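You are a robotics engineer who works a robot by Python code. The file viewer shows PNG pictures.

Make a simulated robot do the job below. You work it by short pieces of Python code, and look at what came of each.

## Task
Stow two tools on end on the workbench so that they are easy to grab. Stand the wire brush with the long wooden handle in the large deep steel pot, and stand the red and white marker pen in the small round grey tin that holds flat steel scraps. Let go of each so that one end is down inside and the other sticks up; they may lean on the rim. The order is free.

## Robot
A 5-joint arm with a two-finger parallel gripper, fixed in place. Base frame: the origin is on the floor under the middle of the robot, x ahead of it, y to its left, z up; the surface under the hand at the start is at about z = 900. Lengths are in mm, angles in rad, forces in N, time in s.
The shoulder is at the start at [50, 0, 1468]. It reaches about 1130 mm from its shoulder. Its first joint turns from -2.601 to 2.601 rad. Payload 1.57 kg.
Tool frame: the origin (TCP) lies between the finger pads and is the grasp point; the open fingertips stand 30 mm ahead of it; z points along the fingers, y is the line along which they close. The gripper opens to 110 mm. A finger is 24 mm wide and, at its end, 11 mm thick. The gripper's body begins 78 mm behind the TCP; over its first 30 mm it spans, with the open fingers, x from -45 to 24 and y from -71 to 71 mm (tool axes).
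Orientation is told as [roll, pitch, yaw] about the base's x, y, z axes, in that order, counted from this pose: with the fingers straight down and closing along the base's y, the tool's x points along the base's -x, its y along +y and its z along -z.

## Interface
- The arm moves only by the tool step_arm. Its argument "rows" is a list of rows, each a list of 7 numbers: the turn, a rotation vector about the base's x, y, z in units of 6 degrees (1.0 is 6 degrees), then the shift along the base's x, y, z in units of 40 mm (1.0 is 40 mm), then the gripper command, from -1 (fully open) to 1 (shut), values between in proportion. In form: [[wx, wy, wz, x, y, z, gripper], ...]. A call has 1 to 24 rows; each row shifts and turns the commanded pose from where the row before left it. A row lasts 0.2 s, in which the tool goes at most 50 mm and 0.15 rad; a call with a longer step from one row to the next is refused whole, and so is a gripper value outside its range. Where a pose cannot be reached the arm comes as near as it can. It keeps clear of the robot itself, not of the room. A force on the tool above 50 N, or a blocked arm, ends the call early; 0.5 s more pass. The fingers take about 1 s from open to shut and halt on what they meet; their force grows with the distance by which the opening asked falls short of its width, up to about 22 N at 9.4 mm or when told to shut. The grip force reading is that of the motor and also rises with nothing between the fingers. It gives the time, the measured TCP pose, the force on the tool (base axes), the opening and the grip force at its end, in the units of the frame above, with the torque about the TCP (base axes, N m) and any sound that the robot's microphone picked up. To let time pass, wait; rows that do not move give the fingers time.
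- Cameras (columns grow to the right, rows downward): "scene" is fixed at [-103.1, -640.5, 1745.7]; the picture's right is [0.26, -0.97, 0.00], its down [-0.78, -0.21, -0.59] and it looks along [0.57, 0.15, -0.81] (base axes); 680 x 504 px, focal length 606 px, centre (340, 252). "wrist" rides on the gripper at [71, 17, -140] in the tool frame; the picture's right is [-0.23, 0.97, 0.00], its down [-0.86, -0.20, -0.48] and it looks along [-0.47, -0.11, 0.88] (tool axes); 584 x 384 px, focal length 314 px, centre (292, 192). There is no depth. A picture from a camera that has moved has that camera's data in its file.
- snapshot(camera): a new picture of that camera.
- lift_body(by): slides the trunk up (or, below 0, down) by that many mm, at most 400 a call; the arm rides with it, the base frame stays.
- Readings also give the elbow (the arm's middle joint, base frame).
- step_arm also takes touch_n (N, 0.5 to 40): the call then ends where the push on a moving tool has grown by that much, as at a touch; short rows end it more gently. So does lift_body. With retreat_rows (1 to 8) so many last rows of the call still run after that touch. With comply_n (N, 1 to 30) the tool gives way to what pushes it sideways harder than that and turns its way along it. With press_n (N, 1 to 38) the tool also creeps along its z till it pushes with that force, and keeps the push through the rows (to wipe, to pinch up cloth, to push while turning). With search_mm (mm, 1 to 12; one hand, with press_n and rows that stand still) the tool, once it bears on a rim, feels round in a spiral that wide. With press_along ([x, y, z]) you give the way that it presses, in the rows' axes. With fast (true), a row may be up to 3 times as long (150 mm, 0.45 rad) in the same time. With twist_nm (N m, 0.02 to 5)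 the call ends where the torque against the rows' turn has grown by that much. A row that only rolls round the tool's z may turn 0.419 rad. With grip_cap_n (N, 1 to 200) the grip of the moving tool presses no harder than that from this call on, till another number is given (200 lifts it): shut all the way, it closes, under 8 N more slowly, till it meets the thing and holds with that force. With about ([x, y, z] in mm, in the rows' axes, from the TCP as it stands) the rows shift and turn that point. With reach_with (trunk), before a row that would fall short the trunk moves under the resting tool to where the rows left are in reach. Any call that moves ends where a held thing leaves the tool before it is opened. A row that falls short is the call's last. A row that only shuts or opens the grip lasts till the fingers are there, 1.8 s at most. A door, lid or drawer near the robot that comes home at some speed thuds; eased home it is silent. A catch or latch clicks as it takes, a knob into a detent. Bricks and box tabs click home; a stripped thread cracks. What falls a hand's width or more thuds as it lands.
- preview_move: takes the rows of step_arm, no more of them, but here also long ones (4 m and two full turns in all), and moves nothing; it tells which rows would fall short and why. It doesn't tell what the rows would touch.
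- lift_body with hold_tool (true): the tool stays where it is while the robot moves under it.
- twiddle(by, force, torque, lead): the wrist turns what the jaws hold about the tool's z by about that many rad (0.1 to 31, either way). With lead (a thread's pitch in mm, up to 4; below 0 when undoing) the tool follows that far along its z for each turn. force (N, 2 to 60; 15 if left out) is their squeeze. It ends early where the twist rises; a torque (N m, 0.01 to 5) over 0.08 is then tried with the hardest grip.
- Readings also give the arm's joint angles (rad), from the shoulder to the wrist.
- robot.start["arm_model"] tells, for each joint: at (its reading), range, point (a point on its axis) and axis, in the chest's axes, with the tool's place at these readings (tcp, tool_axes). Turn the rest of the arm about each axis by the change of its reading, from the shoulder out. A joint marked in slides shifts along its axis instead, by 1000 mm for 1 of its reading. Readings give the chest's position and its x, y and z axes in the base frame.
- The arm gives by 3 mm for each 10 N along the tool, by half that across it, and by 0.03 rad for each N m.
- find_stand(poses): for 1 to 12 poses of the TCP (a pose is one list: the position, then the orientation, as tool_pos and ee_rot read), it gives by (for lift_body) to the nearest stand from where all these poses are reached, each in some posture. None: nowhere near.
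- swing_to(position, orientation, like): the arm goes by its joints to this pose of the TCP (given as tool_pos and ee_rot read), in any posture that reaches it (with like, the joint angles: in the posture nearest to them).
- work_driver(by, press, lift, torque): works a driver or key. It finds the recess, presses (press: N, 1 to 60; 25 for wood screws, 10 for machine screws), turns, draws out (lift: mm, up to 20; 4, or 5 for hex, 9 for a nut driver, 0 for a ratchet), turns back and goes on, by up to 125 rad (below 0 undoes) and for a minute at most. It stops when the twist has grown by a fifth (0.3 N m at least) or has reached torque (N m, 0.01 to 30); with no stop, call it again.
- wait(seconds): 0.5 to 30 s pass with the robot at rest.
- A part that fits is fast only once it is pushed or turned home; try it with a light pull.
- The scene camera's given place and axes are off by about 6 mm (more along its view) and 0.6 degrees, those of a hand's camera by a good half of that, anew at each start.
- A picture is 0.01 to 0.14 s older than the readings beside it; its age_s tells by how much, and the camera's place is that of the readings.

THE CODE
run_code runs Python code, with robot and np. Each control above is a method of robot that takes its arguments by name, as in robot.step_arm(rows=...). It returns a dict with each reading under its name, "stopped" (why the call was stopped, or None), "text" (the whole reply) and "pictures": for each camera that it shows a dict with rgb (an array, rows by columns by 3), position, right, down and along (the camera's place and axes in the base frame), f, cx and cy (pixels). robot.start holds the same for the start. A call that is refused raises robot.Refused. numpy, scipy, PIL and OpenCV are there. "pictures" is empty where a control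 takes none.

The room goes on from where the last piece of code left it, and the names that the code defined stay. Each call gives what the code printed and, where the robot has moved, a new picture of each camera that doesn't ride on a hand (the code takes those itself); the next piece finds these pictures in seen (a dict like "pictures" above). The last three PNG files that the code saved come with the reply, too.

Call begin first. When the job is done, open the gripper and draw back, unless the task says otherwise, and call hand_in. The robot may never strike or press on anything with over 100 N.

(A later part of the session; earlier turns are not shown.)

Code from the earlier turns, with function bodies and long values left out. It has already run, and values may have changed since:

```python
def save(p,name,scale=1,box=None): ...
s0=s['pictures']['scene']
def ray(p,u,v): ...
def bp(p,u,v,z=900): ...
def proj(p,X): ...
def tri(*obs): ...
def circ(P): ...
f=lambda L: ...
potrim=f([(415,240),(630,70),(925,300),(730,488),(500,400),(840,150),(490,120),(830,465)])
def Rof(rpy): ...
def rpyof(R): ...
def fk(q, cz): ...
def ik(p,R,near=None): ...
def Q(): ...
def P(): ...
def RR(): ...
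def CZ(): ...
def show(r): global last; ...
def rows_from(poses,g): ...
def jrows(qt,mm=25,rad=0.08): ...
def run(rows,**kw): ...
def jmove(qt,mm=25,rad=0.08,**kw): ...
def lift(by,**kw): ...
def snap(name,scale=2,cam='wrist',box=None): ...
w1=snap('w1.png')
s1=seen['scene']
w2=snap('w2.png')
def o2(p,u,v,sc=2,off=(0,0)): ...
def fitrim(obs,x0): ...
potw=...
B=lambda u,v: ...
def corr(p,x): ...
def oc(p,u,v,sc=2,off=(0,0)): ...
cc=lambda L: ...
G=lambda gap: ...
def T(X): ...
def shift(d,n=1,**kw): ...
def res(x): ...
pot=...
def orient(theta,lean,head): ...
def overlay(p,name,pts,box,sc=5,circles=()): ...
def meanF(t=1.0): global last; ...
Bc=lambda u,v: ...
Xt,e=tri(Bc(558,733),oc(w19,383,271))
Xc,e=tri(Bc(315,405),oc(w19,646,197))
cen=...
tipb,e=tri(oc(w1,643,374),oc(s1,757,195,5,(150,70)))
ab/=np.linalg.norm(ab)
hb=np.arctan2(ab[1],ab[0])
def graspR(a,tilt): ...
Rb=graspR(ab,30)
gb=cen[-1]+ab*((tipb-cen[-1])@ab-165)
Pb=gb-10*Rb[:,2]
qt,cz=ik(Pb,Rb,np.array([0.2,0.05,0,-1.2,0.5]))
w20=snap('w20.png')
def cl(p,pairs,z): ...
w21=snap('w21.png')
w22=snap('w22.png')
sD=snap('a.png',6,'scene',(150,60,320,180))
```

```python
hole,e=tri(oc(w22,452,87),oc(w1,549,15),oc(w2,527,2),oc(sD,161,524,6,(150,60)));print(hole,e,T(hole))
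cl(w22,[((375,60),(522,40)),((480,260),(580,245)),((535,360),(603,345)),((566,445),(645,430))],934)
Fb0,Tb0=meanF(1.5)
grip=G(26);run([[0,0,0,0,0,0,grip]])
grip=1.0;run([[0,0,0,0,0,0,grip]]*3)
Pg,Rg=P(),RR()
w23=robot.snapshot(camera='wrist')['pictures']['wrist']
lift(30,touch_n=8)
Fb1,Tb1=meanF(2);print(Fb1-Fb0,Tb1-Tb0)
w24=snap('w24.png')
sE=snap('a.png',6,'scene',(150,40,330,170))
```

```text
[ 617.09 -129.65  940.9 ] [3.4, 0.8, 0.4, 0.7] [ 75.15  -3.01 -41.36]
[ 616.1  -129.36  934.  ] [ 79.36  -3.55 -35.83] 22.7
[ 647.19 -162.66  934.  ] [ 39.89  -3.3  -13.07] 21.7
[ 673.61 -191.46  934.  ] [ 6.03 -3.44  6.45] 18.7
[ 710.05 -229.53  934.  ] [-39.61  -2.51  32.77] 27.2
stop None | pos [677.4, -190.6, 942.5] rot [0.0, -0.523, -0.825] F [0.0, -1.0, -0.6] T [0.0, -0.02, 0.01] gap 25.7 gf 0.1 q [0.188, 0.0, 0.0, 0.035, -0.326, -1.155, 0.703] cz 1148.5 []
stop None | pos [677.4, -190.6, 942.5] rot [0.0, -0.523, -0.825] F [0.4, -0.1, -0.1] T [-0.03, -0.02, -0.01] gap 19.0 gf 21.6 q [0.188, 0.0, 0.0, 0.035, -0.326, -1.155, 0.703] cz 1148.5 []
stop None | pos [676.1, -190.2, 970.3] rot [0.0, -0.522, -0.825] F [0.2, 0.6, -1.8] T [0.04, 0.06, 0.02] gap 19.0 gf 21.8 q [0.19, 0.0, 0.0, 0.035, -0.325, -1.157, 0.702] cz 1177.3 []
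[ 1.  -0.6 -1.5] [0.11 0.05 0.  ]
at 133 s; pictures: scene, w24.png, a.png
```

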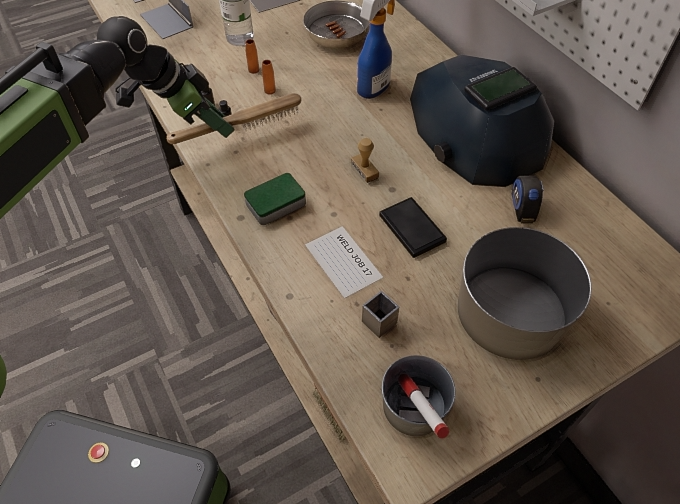

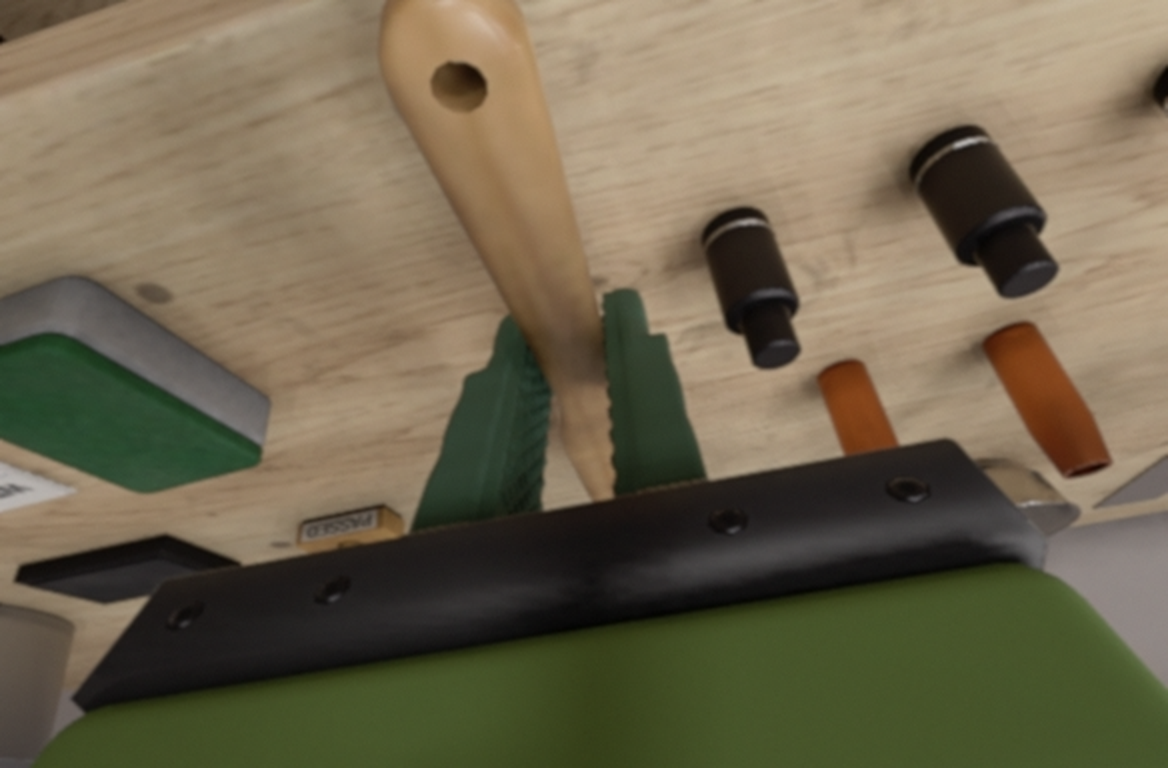

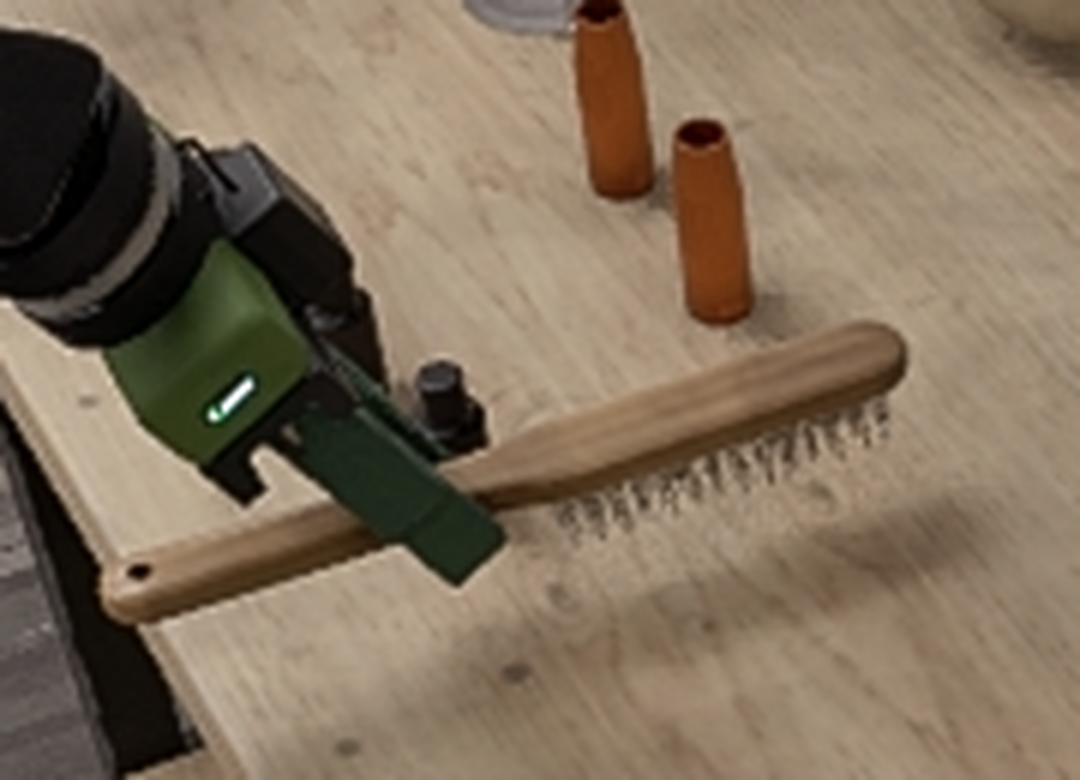

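```python
lift(1440-CZ())
a_t=np.array([-np.cos(np.radians(30)),0,np.sin(np.radians(30))]); b_t=np.array([np.sin(np.radians(30)),0,np.cos(np.radians(30))]) # along to the tip; toward the bristles
tip_t=Rg.T@(np.r_[tipb[:2],932]-Pg);tip_t[1]=0;print(tip_t)
end_t=tip_t-263*a_t
def brushR(theta,lean):
    th,l=np.radians([theta,lean]);ldv=np.array([np.cos(l),np.sin(l),0]);up=np.array([0,0,1.])
    a=-(np.sin(th)*ldv+np.cos(th)*up);b=-np.cos(th)*ldv+np.sin(th)*up
    return np.c_[a,b,np.cross(a,b)]@np.c_[a_t,b_t,np.cross(a_t,b_t)].T,ldv
Rp,ldb=brushR(13.5,58)
footb=np.r_[pot[:2],905]+ldb*48
Pp=footb-Rp@tip_t
qp,czp=ik(Pp,Rp,np.array([0.7,0.2,-1.2,-1.5,-1.5]));print(Pp,qp,czp)
qa=Q();qa[0]=qp[0]+0.1
qb=qa.copy();qb[2:]=qp[2:]
for A,Bq in [(Q(),qa),(qa,qb),(qb,qp)]:
    for t in (0.25,0.5,0.75,1):
        p,R,W=fk(A+(Bq-A)*t,CZ());print(p.round(0),(p+R@tip_t).round(0),(p+R@end_t).round(0))
```

```text
stop None | pos [675.8, -192.9, 1234.1] rot [0.002, -0.519, -0.825] F [-0.2, 0.0, -1.7] T [0.06, 0.06, -0.02] gap 19.0 gf 22.3 q [0.19, 0.0, 0.0, 0.037, -0.325, -1.159, 0.702] cz 1440.2 []
[-142.12    0.     94.06]
[ 499.99 -688.65 1067.99] [ 0.72  0.24 -1.28 -1.42 -1.62] 1135.3254879470499
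[ 640. -286. 1234.] [ 735. -428. 1223.] [ 588. -209. 1224.]
[ 588. -375. 1234.] [ 660. -529. 1223.] [ 549. -290. 1224.]
[ 523. -454. 1234.] [ 570. -617. 1223.] [ 497. -364. 1224.]
[ 447. -522. 1234.] [ 467. -691. 1223.] [ 435. -430. 1224.]
[ 400. -546. 1251.] [ 487. -690. 1226.] [ 346. -470. 1251.]
[ 358. -566. 1282.] [ 462. -671. 1198.] [ 288. -515. 1319.]
[ 321. -579. 1323.] [ 380. -648. 1179.] [ 276. -552. 1400.]
[ 292. -585. 1373.] [ 262. -625. 1210.] [ 299. -576. 1466.]
[ 342. -614. 1373.] [ 313. -655. 1210.] [ 349. -605. 1466.]
[ 393. -641. 1373.] [ 365. -682. 1210.] [ 400. -632. 1466.]
[ 446. -666. 1373.] [ 418. -708. 1210.] [ 452. -656. 1466.]
[ 500. -689. 1373.] [ 474. -731. 1210.] [ 506. -679. 1466.]
at 137 s; pictures: scene
```

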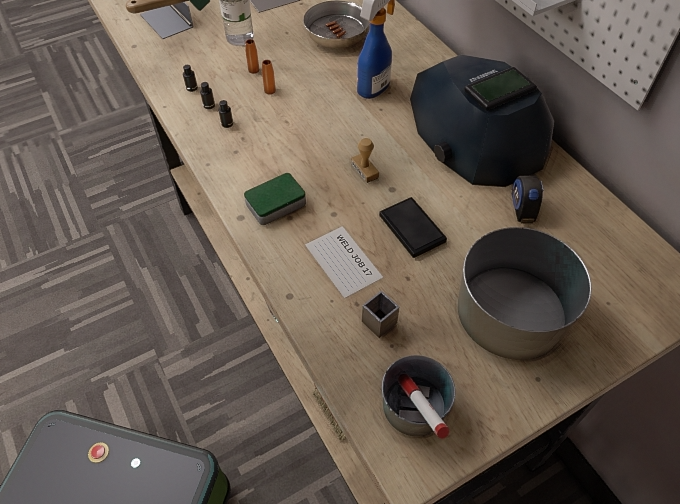

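```python
jmove(qa,25);jmove(qb,20,0.09);jmove(qp,25)
lift(1025-(P()+RR()@tip_t)[2])
w25=snap('w25.png')
sF=robot.snapshot(camera='scene')['pictures']['scene']
def bpts(): return [P()+RR()@X for X in (tip_t,end_t,tip_t-100*a_t-9*b_t)]
print(bpts())
overlay(sF,'b.png',bpts(),(420,80,620,370),4,[pot])
```

```text
stop None | pos [442.8, -522.1, 1234.8] rot [0.007, -0.519, -1.449] F [0.2, 0.4, -1.8] T [0.1, 0.03, 0.01] gap 19.0 gf 22.1 q [0.82, 0.0, 0.0, 0.035, -0.321, -1.155, 0.698] cz 1440.0 []
stop None | pos [318.8, -581.2, 1327.3] rot [-0.806, 0.815, 0.038] F [0.1, -0.7, -0.5] T [0.01, 0.04, 0.05] gap 19.0 gf 21.5 q [0.813, 0.0, 0.0, 0.037, -1.065, -1.358, -1.091] cz 1439.4 []
stop None | pos [294.2, -585.9, 1371.7] rot [0.001, 1.281, 0.915] F [-0.7, 0.2, -1.1] T [0.03, -0.01, 0.01] gap 19.0 gf 21.6 q [0.813, 0.0, 0.0, 0.037, -1.278, -1.419, -1.616] cz 1439.4 []
stop None | pos [499.3, -688.4, 1373.4] rot [0.021, 1.285, 1.027] F [0.4, 0.4, -1.9] T [0.04, -0.01, 0.03] gap 19.0 gf 22.2 q [0.716, 0.0, 0.0, 0.237, -1.283, -1.428, -1.62] cz 1439.4 []
stop None | pos [500.0, -689.6, 1187.4] rot [0.021, 1.283, 1.027] F [-1.4, 0.4, -1.6] T [0.08, -0.08, 0.0] gap 19.0 gf 21.9 q [0.716, 0.0, 0.0, 0.237, -1.281, -1.426, -1.62] cz 1254.9 []
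[array([ 472.53, -731.22, 1024.43]), array([ 506.67, -680.1 , 1280.14]), array([ 490.17, -704.38, 1119.55])]
at 153 s; pictures: scene, w25.png, b.png
```

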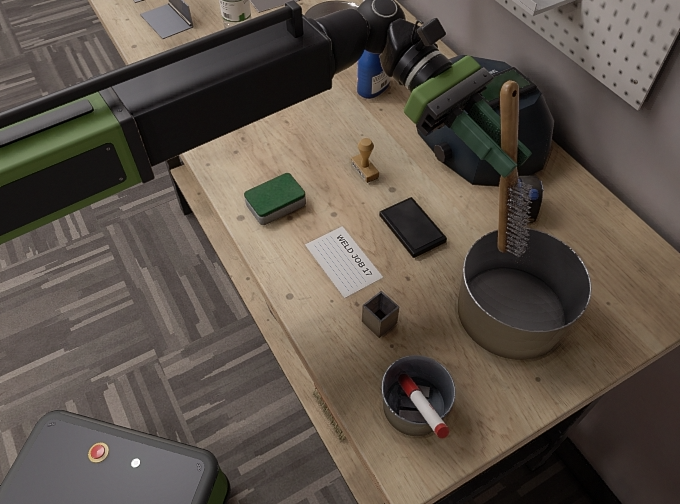

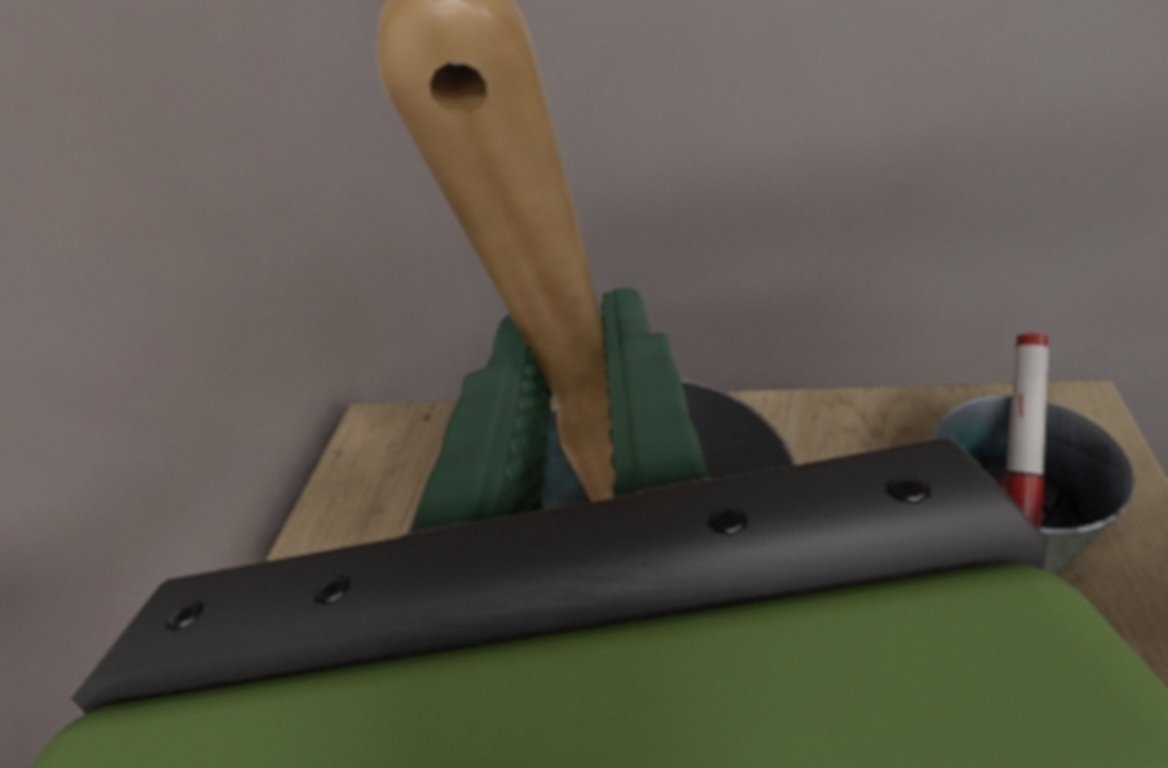

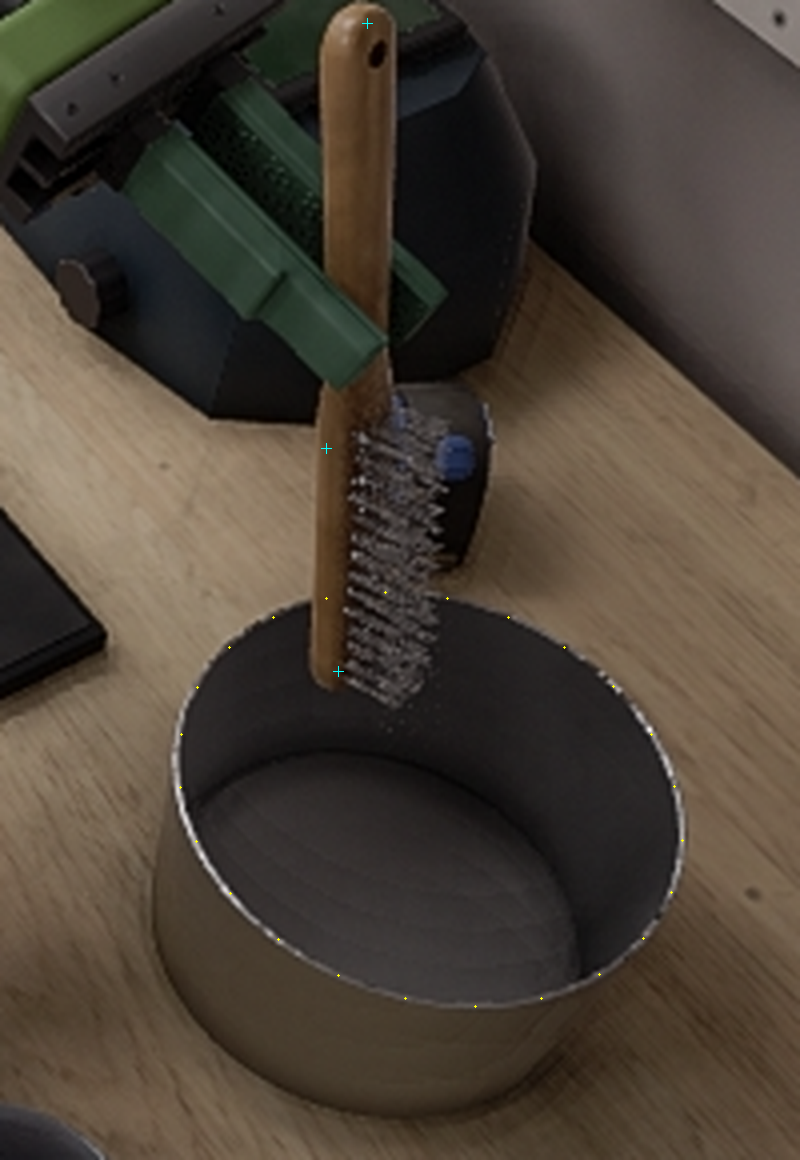

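```python
lift(920-(P()+RR()@tip_t)[2],touch_n=3)
w26=snap('w26.png')
sG=robot.snapshot(camera='scene')['pictures']['scene']
print(bpts())
overlay(sG,'b.png',bpts(),(420,130,620,370),4,[pot])
```

```text
stop None | pos [498.1, -690.2, 1083.3] rot [0.021, 1.283, 1.027] F [0.0, 0.0, -1.2] T [0.03, 0.01, -0.02] gap 19.0 gf 21.9 q [0.716, 0.0, 0.0, 0.237, -1.279, -1.426, -1.62] cz 1149.9 []
[array([ 470.63, -731.82,  920.33]), array([ 504.77, -680.7 , 1176.04]), array([ 488.27, -704.98, 1015.45])]
at 161 s; pictures: scene, w26.png, b.png
```

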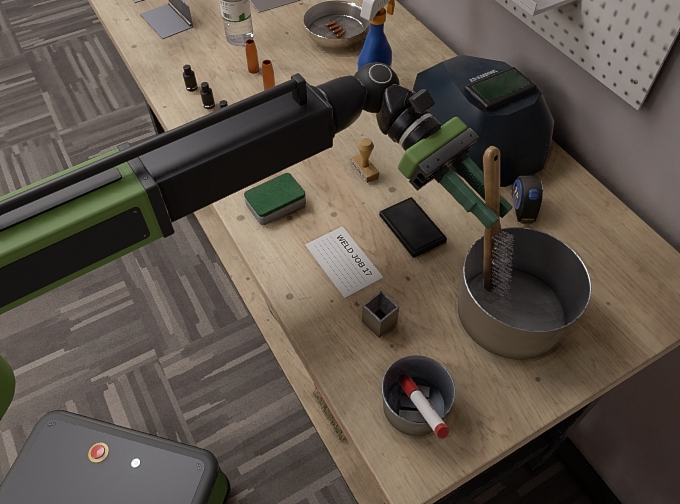

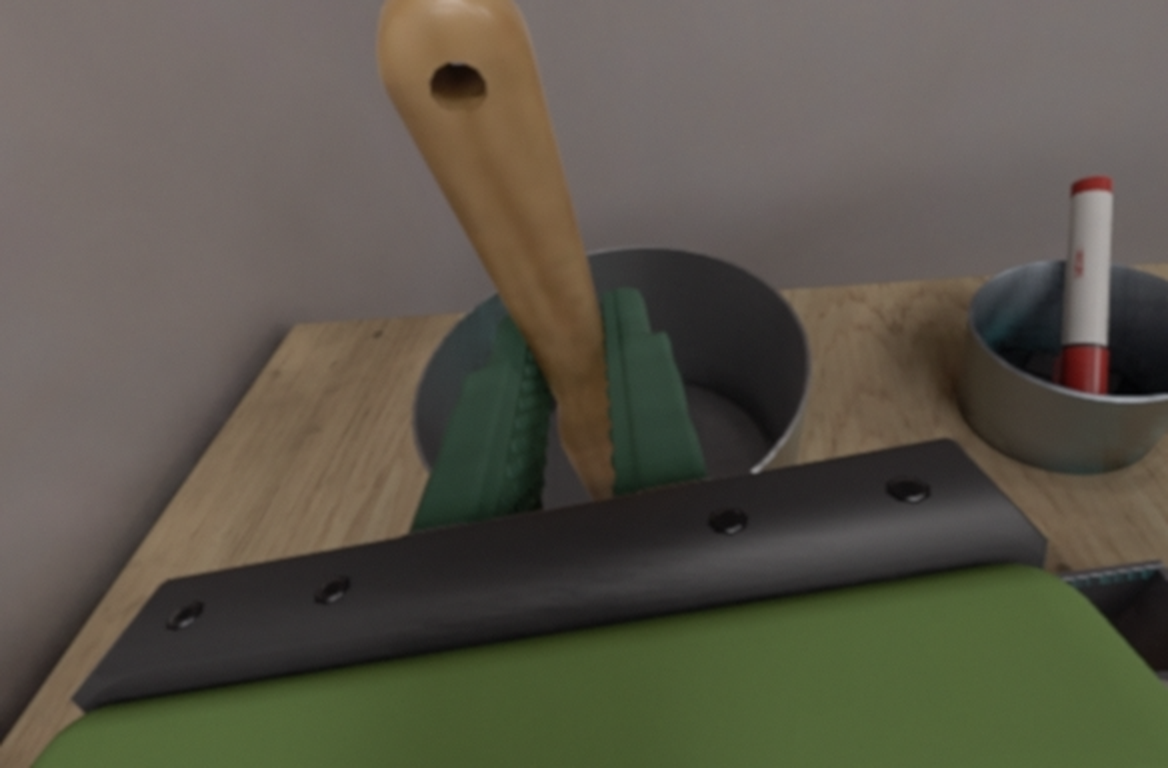

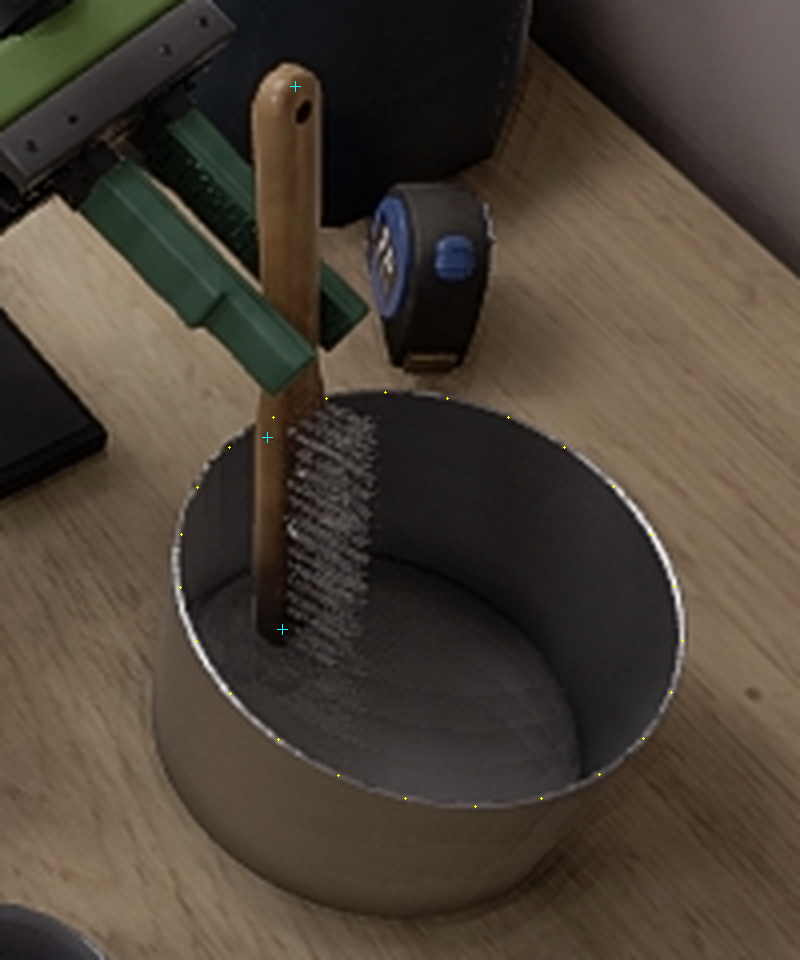

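```python
p26,e=fitrim(cc([o2(w26,u,v) for u,v in [(590,255),(650,248),(730,263),(790,310),(808,370),(795,425),(760,467),(490,298),(440,345),(416,405),(428,465)]]+potw+[(s0,u,v) for u,v in potrim]),pot);print(p26,e)
pp=np.array([bp(*oc(w26,u,v),z=pot[2]) for u,v in [(590,255),(650,248),(730,263),(790,310),(808,370),(795,425),(760,467),(490,298),(440,345),(416,405),(428,465)]]);print(circ(pp))
def onbrush(p,u,v,off,Pp_,Rr):
    o,d=ray(*oc(p,u,v));o=Rr.T@(o-Pp_);d=Rr.T@d
    t=((tip_t+off*b_t-o)@b_t)/(d@b_t);X=o+d*t
    return np.array([(X-tip_t)@-a_t,X[1]])
for a,b in [((378,55),(532,45)),((438,180),(566,170)),((490,275),(588,255)),((548,385),(604,370))]:
    A,Bq=onbrush(w26,*a,-2,P(),RR()),onbrush(w26,*b,-2,P(),RR());print((A+Bq)/2,Bq-A)
print('hole',onbrush(w26,458,87,-9,P(),RR()))
print('left edge of head',onbrush(w26,560,440,-2,P(),RR()),onbrush(w26,593,499,-2,P(),RR()))
print('before grasp',onbrush(w22,566,445,-2,Pg,Rg),onbrush(w22,594,500,-2,Pg,Rg),onbrush(w22,452,87,-9,Pg,Rg))
print('tool y',RR()[:,1],'pot centre in tool',T(pot[:3]))
```

```text
[ 447.96 -772.08  999.8    90.58] 1.13
(array([ 447.58, -773.79]), np.float64(90.9), np.float64(0.5))
[256.72   0.2 ] [-4.55 22.72]
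[232.7  -0.1] [-4.58 23.03]
[207.7    0.11] [-0.7  21.84]
[160.75  -1.68] [ 1.74 16.52]
hole [255.16  -0.06]
left edge of head [125.63 -14.56] [ 69.72 -14.03]
before grasp [119.61 -16.01] [ 66.31 -16.24] [255.1   -3.54]
tool y [-0.85  0.53  0.01] pot centre in tool [-53.78  -1.8  115.5 ]
at 161 s; pictures: none, as the robot has not moved
```

```python
def gap_rim():
    X=P()+RR()@(tip_t-9*b_t);u=-RR()@a_t;Y=X+u*(pot[2]-X[2])/u[2];return 89.5-np.linalg.norm(Y[:2]-pot[:2])
Fs=[meanF(0.5)[0] for i in range(4)];print(np.array(Fs));F0=np.mean(Fs,0)
lift(-9,touch_n=2.5)
for st in [2.5]*6:
    r=robot.lift_body(by=-st,touch_n=2.5)
    F,Tq=meanF(0.7);print(r['stopped'],P()+RR()@tip_t,CZ(),F-F0,Tq,gap_rim())
    if (F-F0)[2]>1.5 or r['stopped']: break
sG=robot.snapshot(camera='scene')['pictures']['scene']
overlay(sG,'b.png',bpts(),(420,130,620,370),4,[pot])
```

```text
[[ 0.2 -0.1 -1.5]
 [ 0.   0.7 -1. ]
 [-0.4  0.8 -0.8]
 [-0.4  0.3 -0.3]]
stop None | pos [498.9, -689.9, 1074.0] rot [0.021, 1.283, 1.027] F [0.0, 0.2, -2.2] T [0.03, 0.02, 0.01] gap 19.0 gf 22.0 q [0.716, 0.0, 0.0, 0.237, -1.279, -1.426, -1.62] cz 1141.6 []
None [ 470.83 -732.32  908.93] 1138.0 [ 0.45 -0.42 -0.1 ] [ 0.   -0.03  0.03] 13.28095377250962
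None [ 470.93 -731.32  906.73] 1136.4 [-1.05 -0.53 -0.1 ] [0.03 0.   0.02] 11.845258506003304
the force on the tool changed by as much as was asked; the commanded pose is now the measured one [ 471.34 -731.72  905.18] 1133.6 [-0.35 -0.42  3.7 ] [-0.04  0.02 -0.01] 10.683936435383387
at 169 s; pictures: scene, b.png
```

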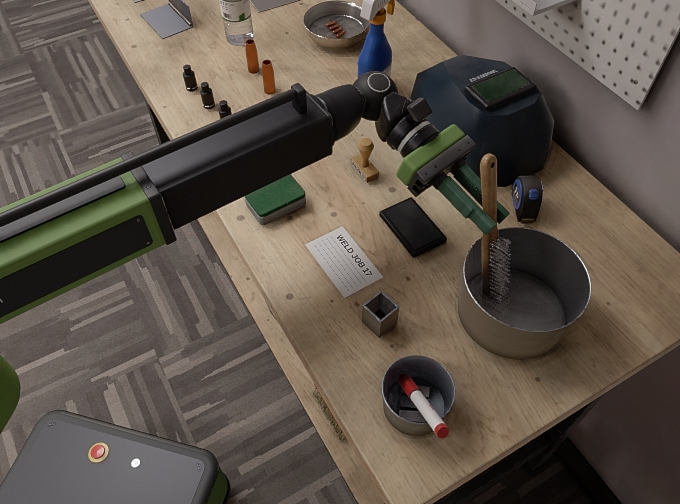

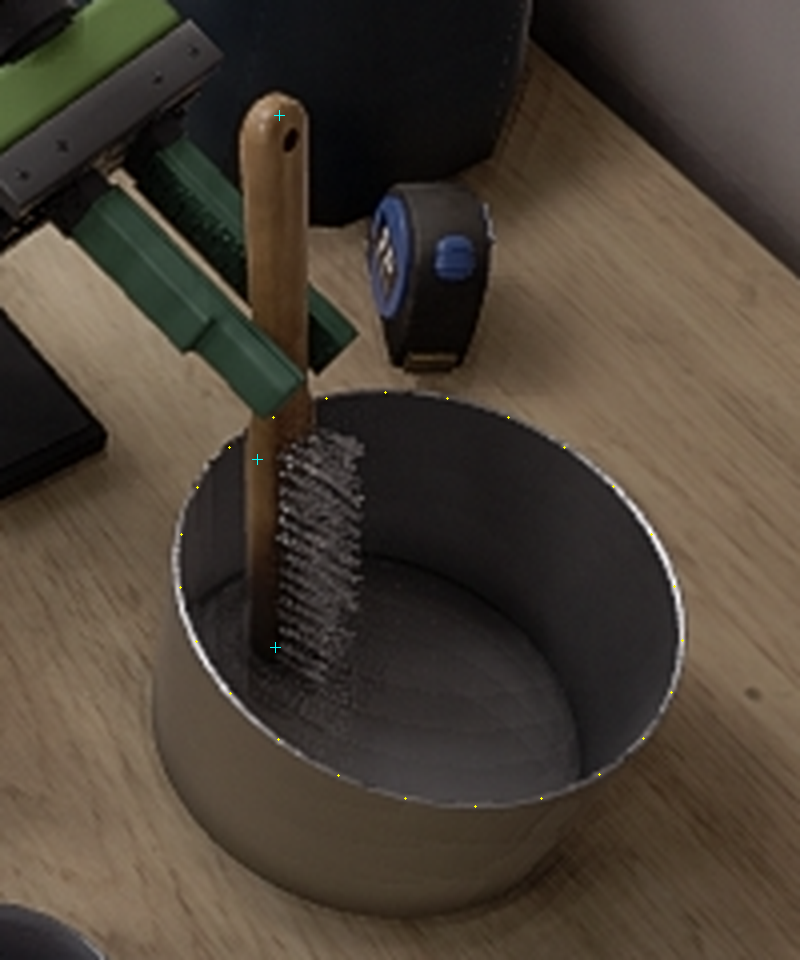

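```python
lift(3.5)
shift(ldb*5,2)
def mF(n=3):
    L=[meanF(0.5) for i in range(n)];return np.mean([l[0] for l in L],0),np.mean([l[1] for l in L],0)
F0,T0=mF(5);print(F0,T0,gap_rim(),P()+RR()@tip_t)
yv=RR()[:,1]
for i in range(8):
    r=robot.step_arm(rows=[[0,0,0,*map(float,ldb*1.3/40),1.0]])
    F,Tq=mF(3);print(P()+RR()@tip_t,round(gap_rim(),1),'push',round((F-F0)@-ldb,2),'Fz',round((F-F0)[2],2),'T',round((Tq-T0)@yv,3))
    if (F-F0)@-ldb>0.9: break
sG=robot.snapshot(camera='scene')['pictures']['scene']
overlay(sG,'b.png',bpts(),(420,130,620,370),4,[pot])
w27=snap('w27.png')
```

```text
stop None | pos [498.5, -690.8, 1071.4] rot [0.021, 1.285, 1.026] F [-0.4, -0.2, -1.3] T [0.02, -0.03, 0.01] gap 19.0 gf 21.7 q [0.716, 0.0, 0.0, 0.237, -1.283, -1.426, -1.62] cz 1137.5 []
stop None | pos [501.9, -685.3, 1072.0] rot [0.021, 1.287, 1.028] F [-0.4, -0.9, -1.7] T [0.03, 0.0, -0.01] gap 19.0 gf 22.6 q [0.709, 0.0, 0.0, 0.237, -1.285, -1.433, -1.618] cz 1137.5 []
[-0.12  0.7  -1.3 ] [ 0.03 -0.03 -0.  ] 7.044998764387742 [ 474.01 -727.33  909.23]
[ 474.31 -726.73  909.53] 6.4 push 0.31 Fz 0.0 T 0.01
[ 476.91 -724.43  909.43] 3.1 push -0.09 Fz 0.77 T -0.017
[ 476.91 -724.43  909.43] 3.1 push 0.64 Fz 0.2 T -0.008
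[ 476.01 -724.73  908.73] 3.7 push 0.98 Fz 0.5 T 0.004
at 181 s; pictures: scene, b.png, w27.png
```

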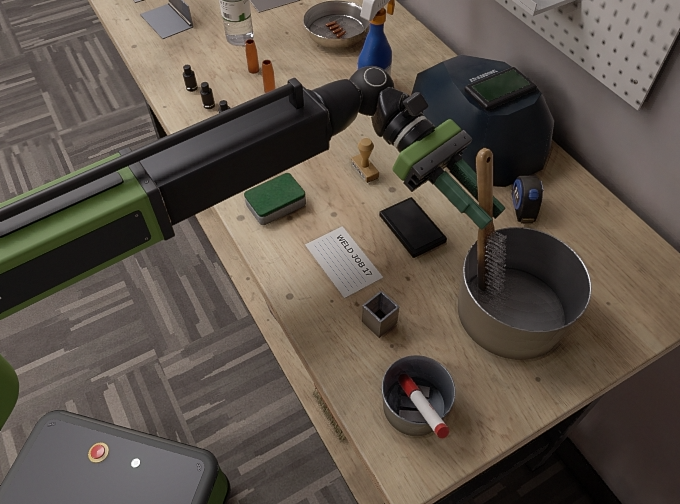

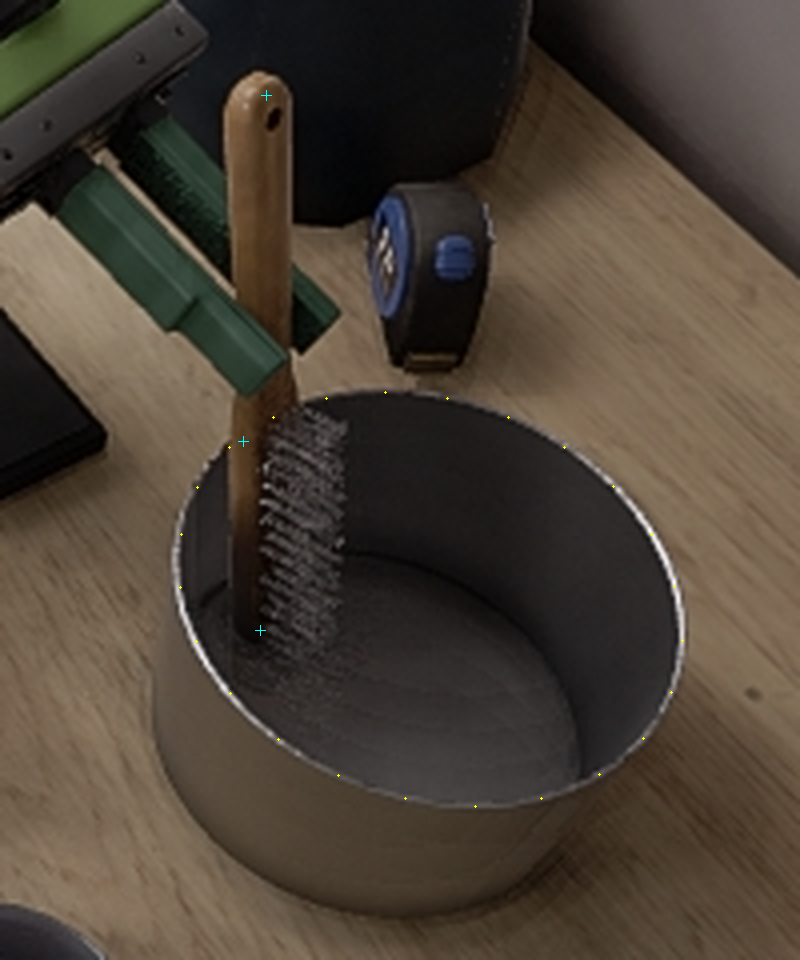

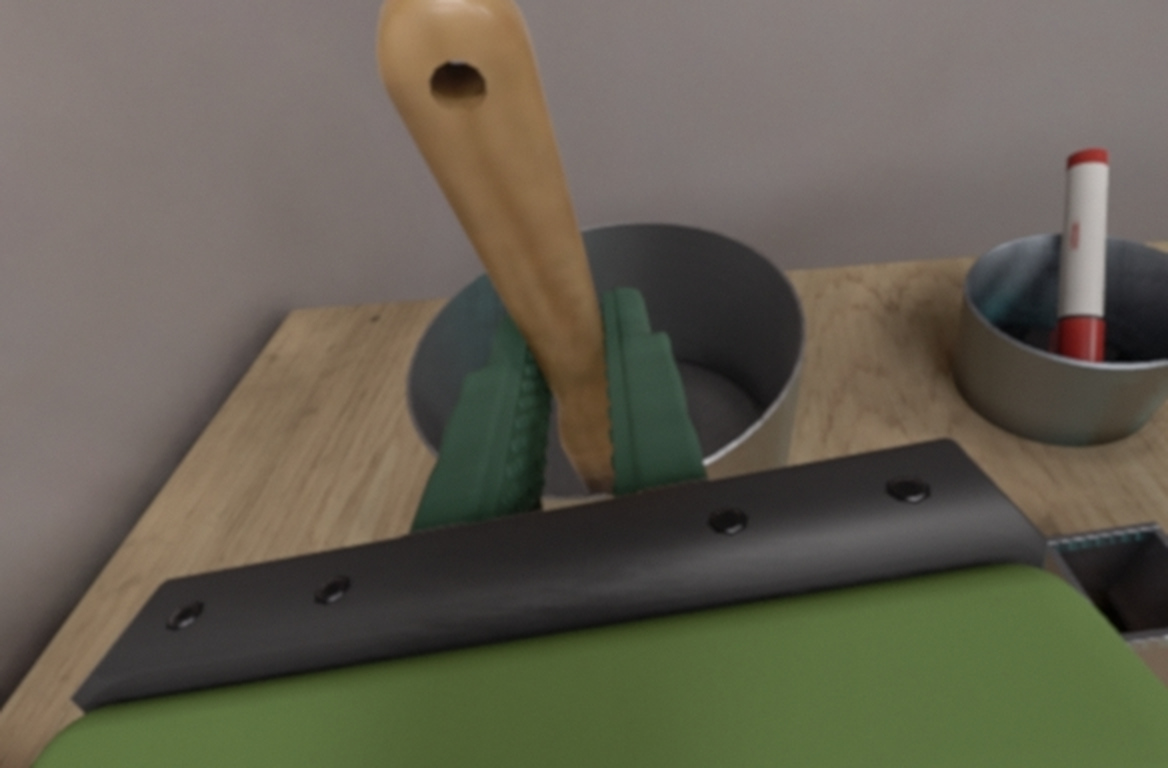

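```python
lift(-2.5,touch_n=2.5)
F,Tq=mF(4);print(P()+RR()@tip_t,CZ(),round(gap_rim(),1),'push',round((F-F0)@-ldb,2),'Fz',round((F-F0)[2],2),'T',round((Tq-T0)@yv,3))
if (F-F0)[2]<1.0:
    lift(-1.5,touch_n=2.5)
    F,Tq=mF(4);print(P()+RR()@tip_t,CZ(),round(gap_rim(),1),'push',round((F-F0)@-ldb,2),'Fz',round((F-F0)[2],2),'T',round((Tq-T0)@yv,3))
w28=snap('w28.png')
```

```text
stop None | pos [505.2, -682.1, 1069.8] rot [0.021, 1.281, 1.028] F [-0.1, -0.3, -1.5] T [0.05, -0.02, -0.03] gap 19.0 gf 22.3 q [0.703, 0.0, 0.0, 0.237, -1.278, -1.44, -1.616] cz 1137.5 []
[ 477.56 -723.24  906.43] 1137.5 1.8 push 0.58 Fz 0.05 T -0.011
stop None | pos [504.9, -683.1, 1069.2] rot [0.021, 1.283, 1.026] F [0.2, -0.1, -0.5] T [0.01, -0.01, 0.02] gap 19.0 gf 22.0 q [0.703, 0.0, 0.0, 0.237, -1.281, -1.438, -1.616] cz 1135.2 []
[ 477.3  -724.83  906.28] 1135.1 2.8 push 1.11 Fz 0.05 T 0.011
at 187 s; pictures: scene, w28.png
```

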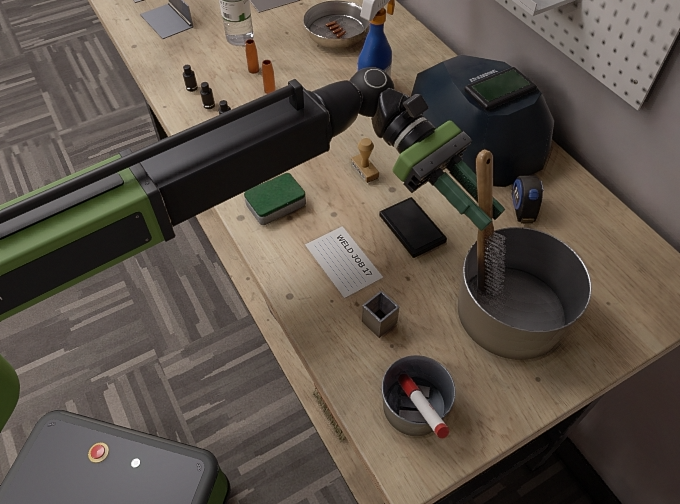

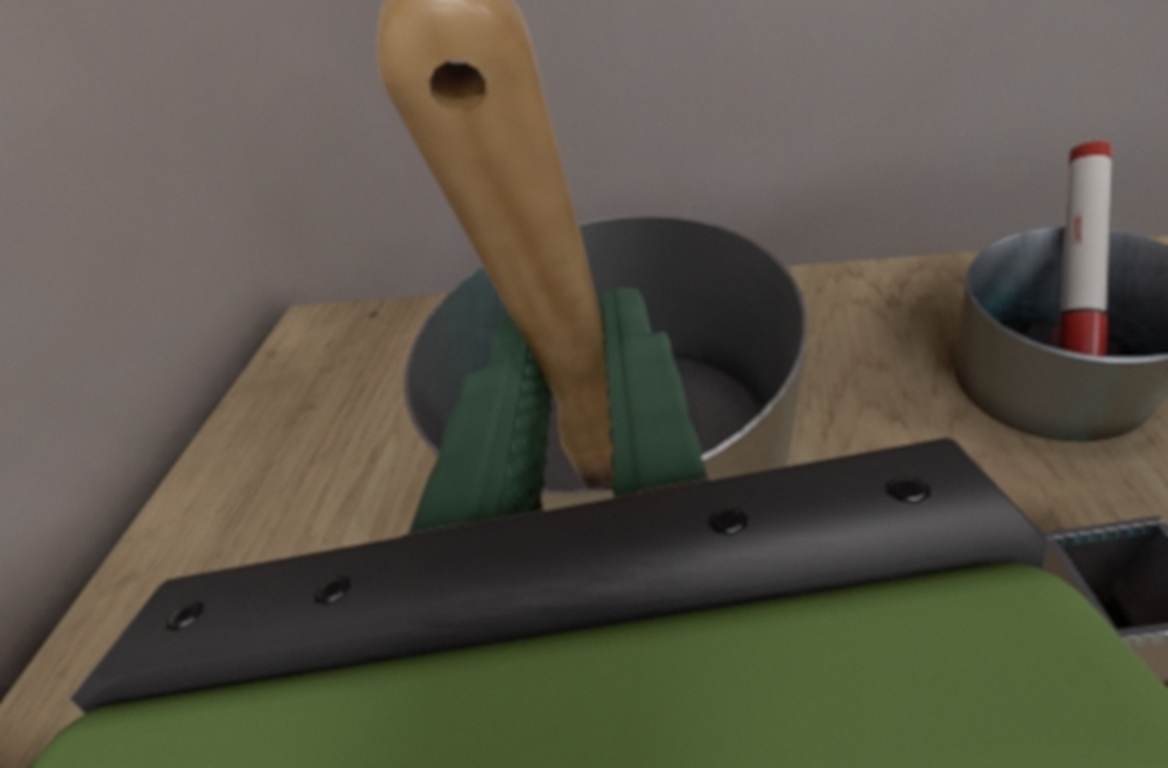

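```python
for i in range(3):
    lift(-1.2,touch_n=2.5)
    F,Tq=mF(3);print(P()+RR()@tip_t,CZ(),round(gap_rim(),1),'push',round((F-F0)@-ldb,2),'Fz',round((F-F0)[2],2),'T',round((Tq-T0)@yv,3))
    if (F-F0)[2]>1.0: break
```

```text
stop None | pos [504.3, -679.7, 1068.7] rot [0.015, 1.282, 1.021] F [-0.3, -0.2, 1.0] T [-0.08, 0.0, 0.01] gap 19.0 gf 22.0 q [0.703, 0.0, 0.0, 0.236, -1.281, -1.438, -1.614] cz 1135.2 []
[ 477.08 -721.02  905.58] 1135.1 -0.3 push 1.15 Fz 1.33 T 0.115
at 189 s; pictures: scene
```

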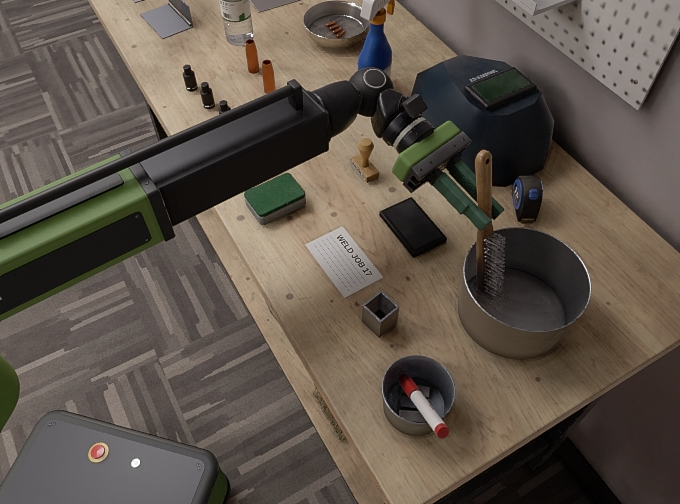

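```python
run([[0,0,0,0,0,0,G(g)] for g in (10,13,16,19,22,24,24,24)])
grip=G(24)
a1=snap('a.png',1.5)
grip=G(46)
run([[0,0,0,0,0,0,G(g)] for g in (28,34,40,46,46)])
show(robot.wait(seconds=2))
w29=snap('w29.png')
sH=robot.snapshot(camera='scene')['pictures']['scene']
overlay(sH,'b.png',bpts(),(420,130,620,370),4,[pot])
```

```text
stop None | pos [503.6, -682.7, 1067.3] rot [0.025, 1.288, 1.032] F [-0.4, 0.4, 0.3] T [-0.03, -0.01, 0.02] gap 24.1 gf 0.0 q [0.703, 0.0, 0.0, 0.236, -1.285, -1.438, -1.616] cz 1133.4 []
stop None | pos [504.1, -682.5, 1066.9] rot [0.023, 1.287, 1.03] F [-0.6, -0.4, 0.0] T [-0.01, -0.03, -0.01] gap 46.3 gf 0.1 q [0.702, 0.0, 0.0, 0.237, -1.283, -1.438, -1.616] cz 1133.4 []
stop None | pos [504.1, -682.5, 1066.9] rot [0.023, 1.287, 1.03] F [0.7, -0.5, -0.5] T [-0.01, 0.0, 0.02] gap 46.3 gf 0.0 q [0.702, 0.0, 0.0, 0.237, -1.283, -1.438, -1.616] cz 1133.4 []
at 194 s; pictures: scene, a.png, w29.png, b.png
```

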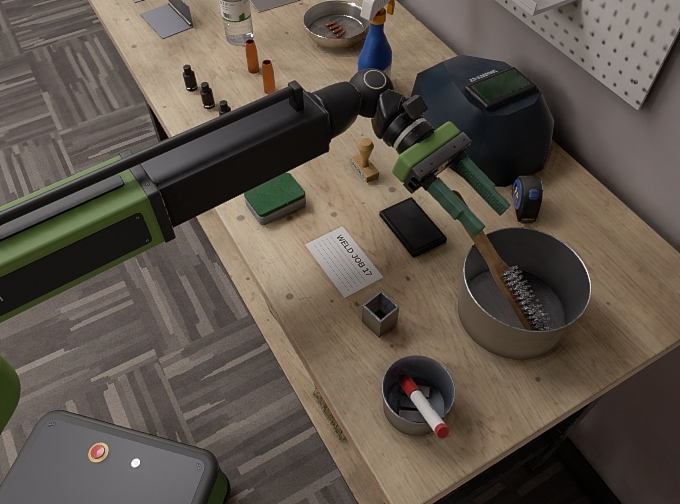

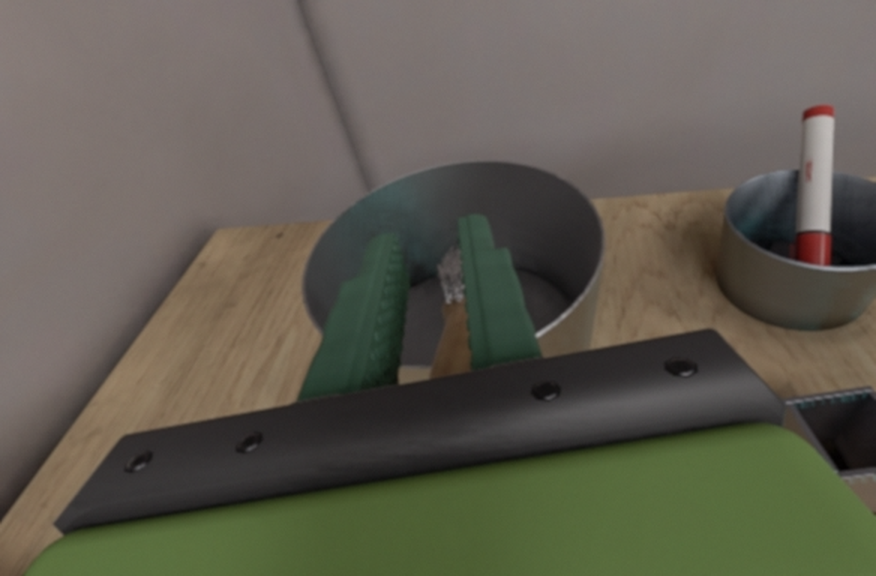

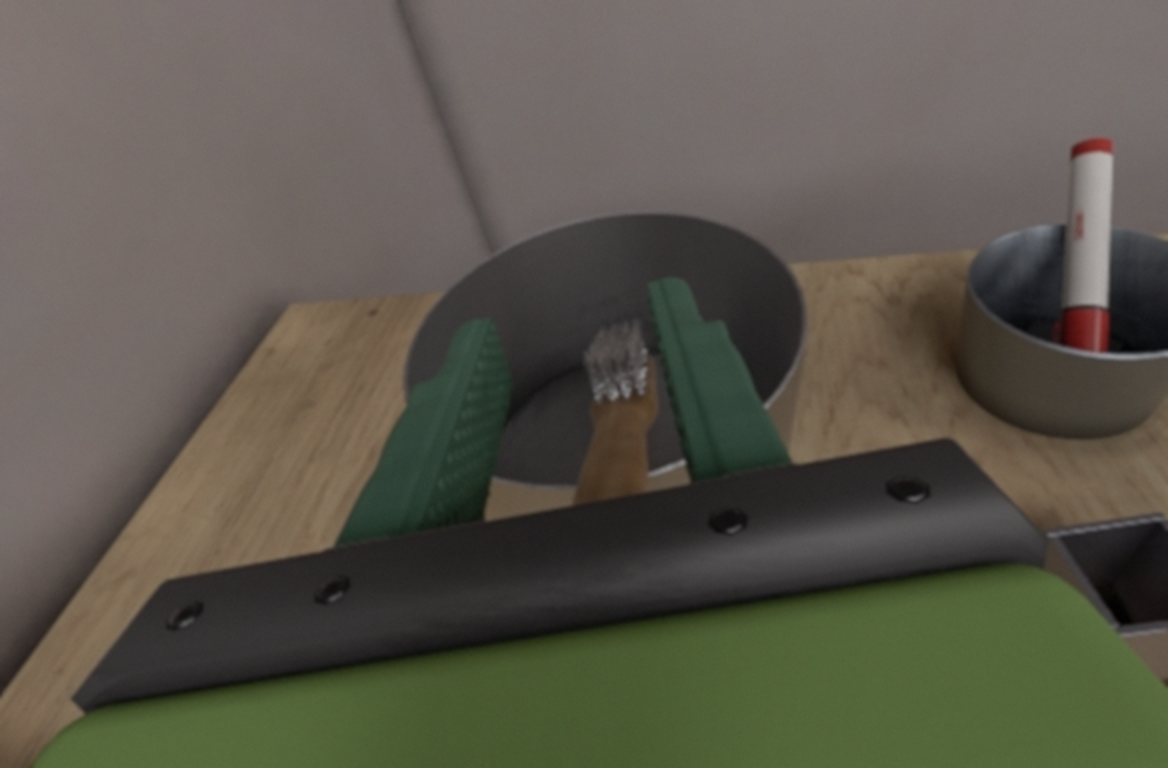

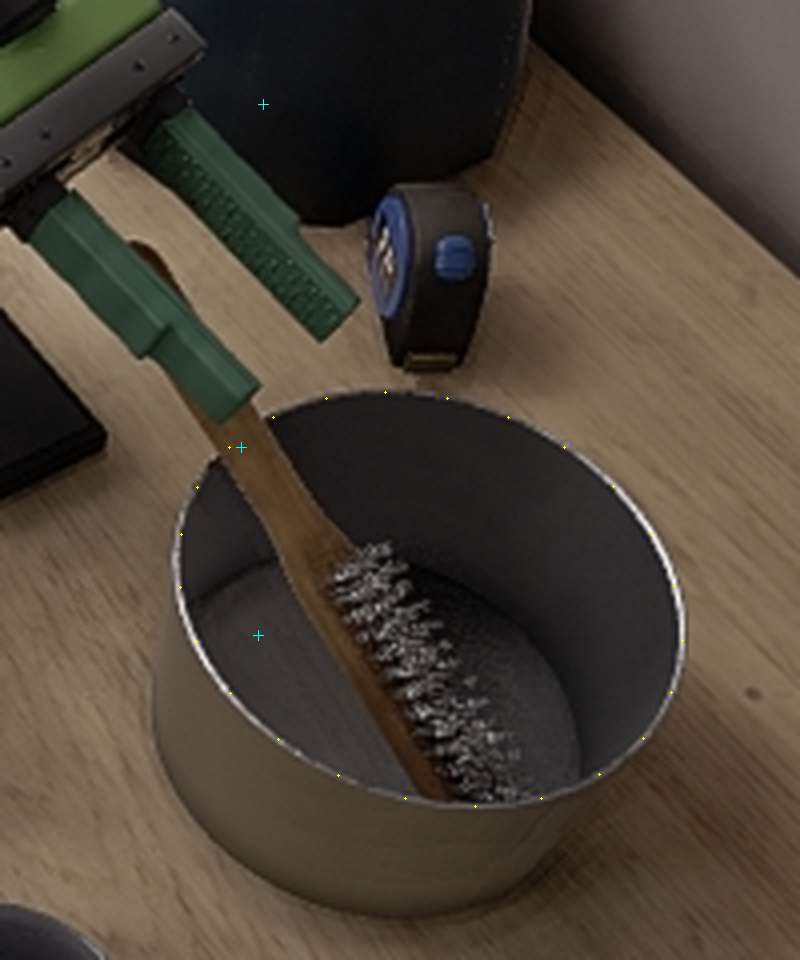

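```python
lift(50,touch_n=3)
lift(230)
grip=G(90)
qt,cz=ik([480,-720,1200],Rof([0,0,np.radians(-40)]),np.array([1.0,0.3,0,-1.5,0]));print(qt)
jmove(qt,30,0.12)
sI=robot.snapshot(camera='scene')['pictures']['scene']
w30=snap('w30.png')
print(P())
```

```text
stop None | pos [503.9, -682.3, 1115.7] rot [0.025, 1.289, 1.03] F [-0.4, -0.3, -0.3] T [0.0, -0.01, 0.01] gap 46.3 gf 0.1 q [0.702, 0.0, 0.0, 0.236, -1.286, -1.438, -1.616] cz 1183.3 []
stop None | pos [505.1, -681.1, 1347.4] rot [0.025, 1.283, 1.031] F [-0.1, 0.3, 0.1] T [0.01, -0.02, 0.03] gap 46.3 gf 0.0 q [0.702, 0.0, 0.0, 0.236, -1.283, -1.438, -1.616] cz 1413.1 []
[ 1.03  0.32  0.   -1.57 -0.33]
stop None | pos [479.3, -720.6, 1175.4] rot [0.004, -0.002, -0.697] F [0.3, -0.4, -0.8] T [0.01, 0.01, 0.0] gap 90.2 gf 0.0 q [1.035, 0.0, 0.0, 0.319, 0.003, -1.571, -0.337] cz 1413.1 []
[ 479.3 -720.6 1175.4]
at 205 s; pictures: scene, w30.png
```

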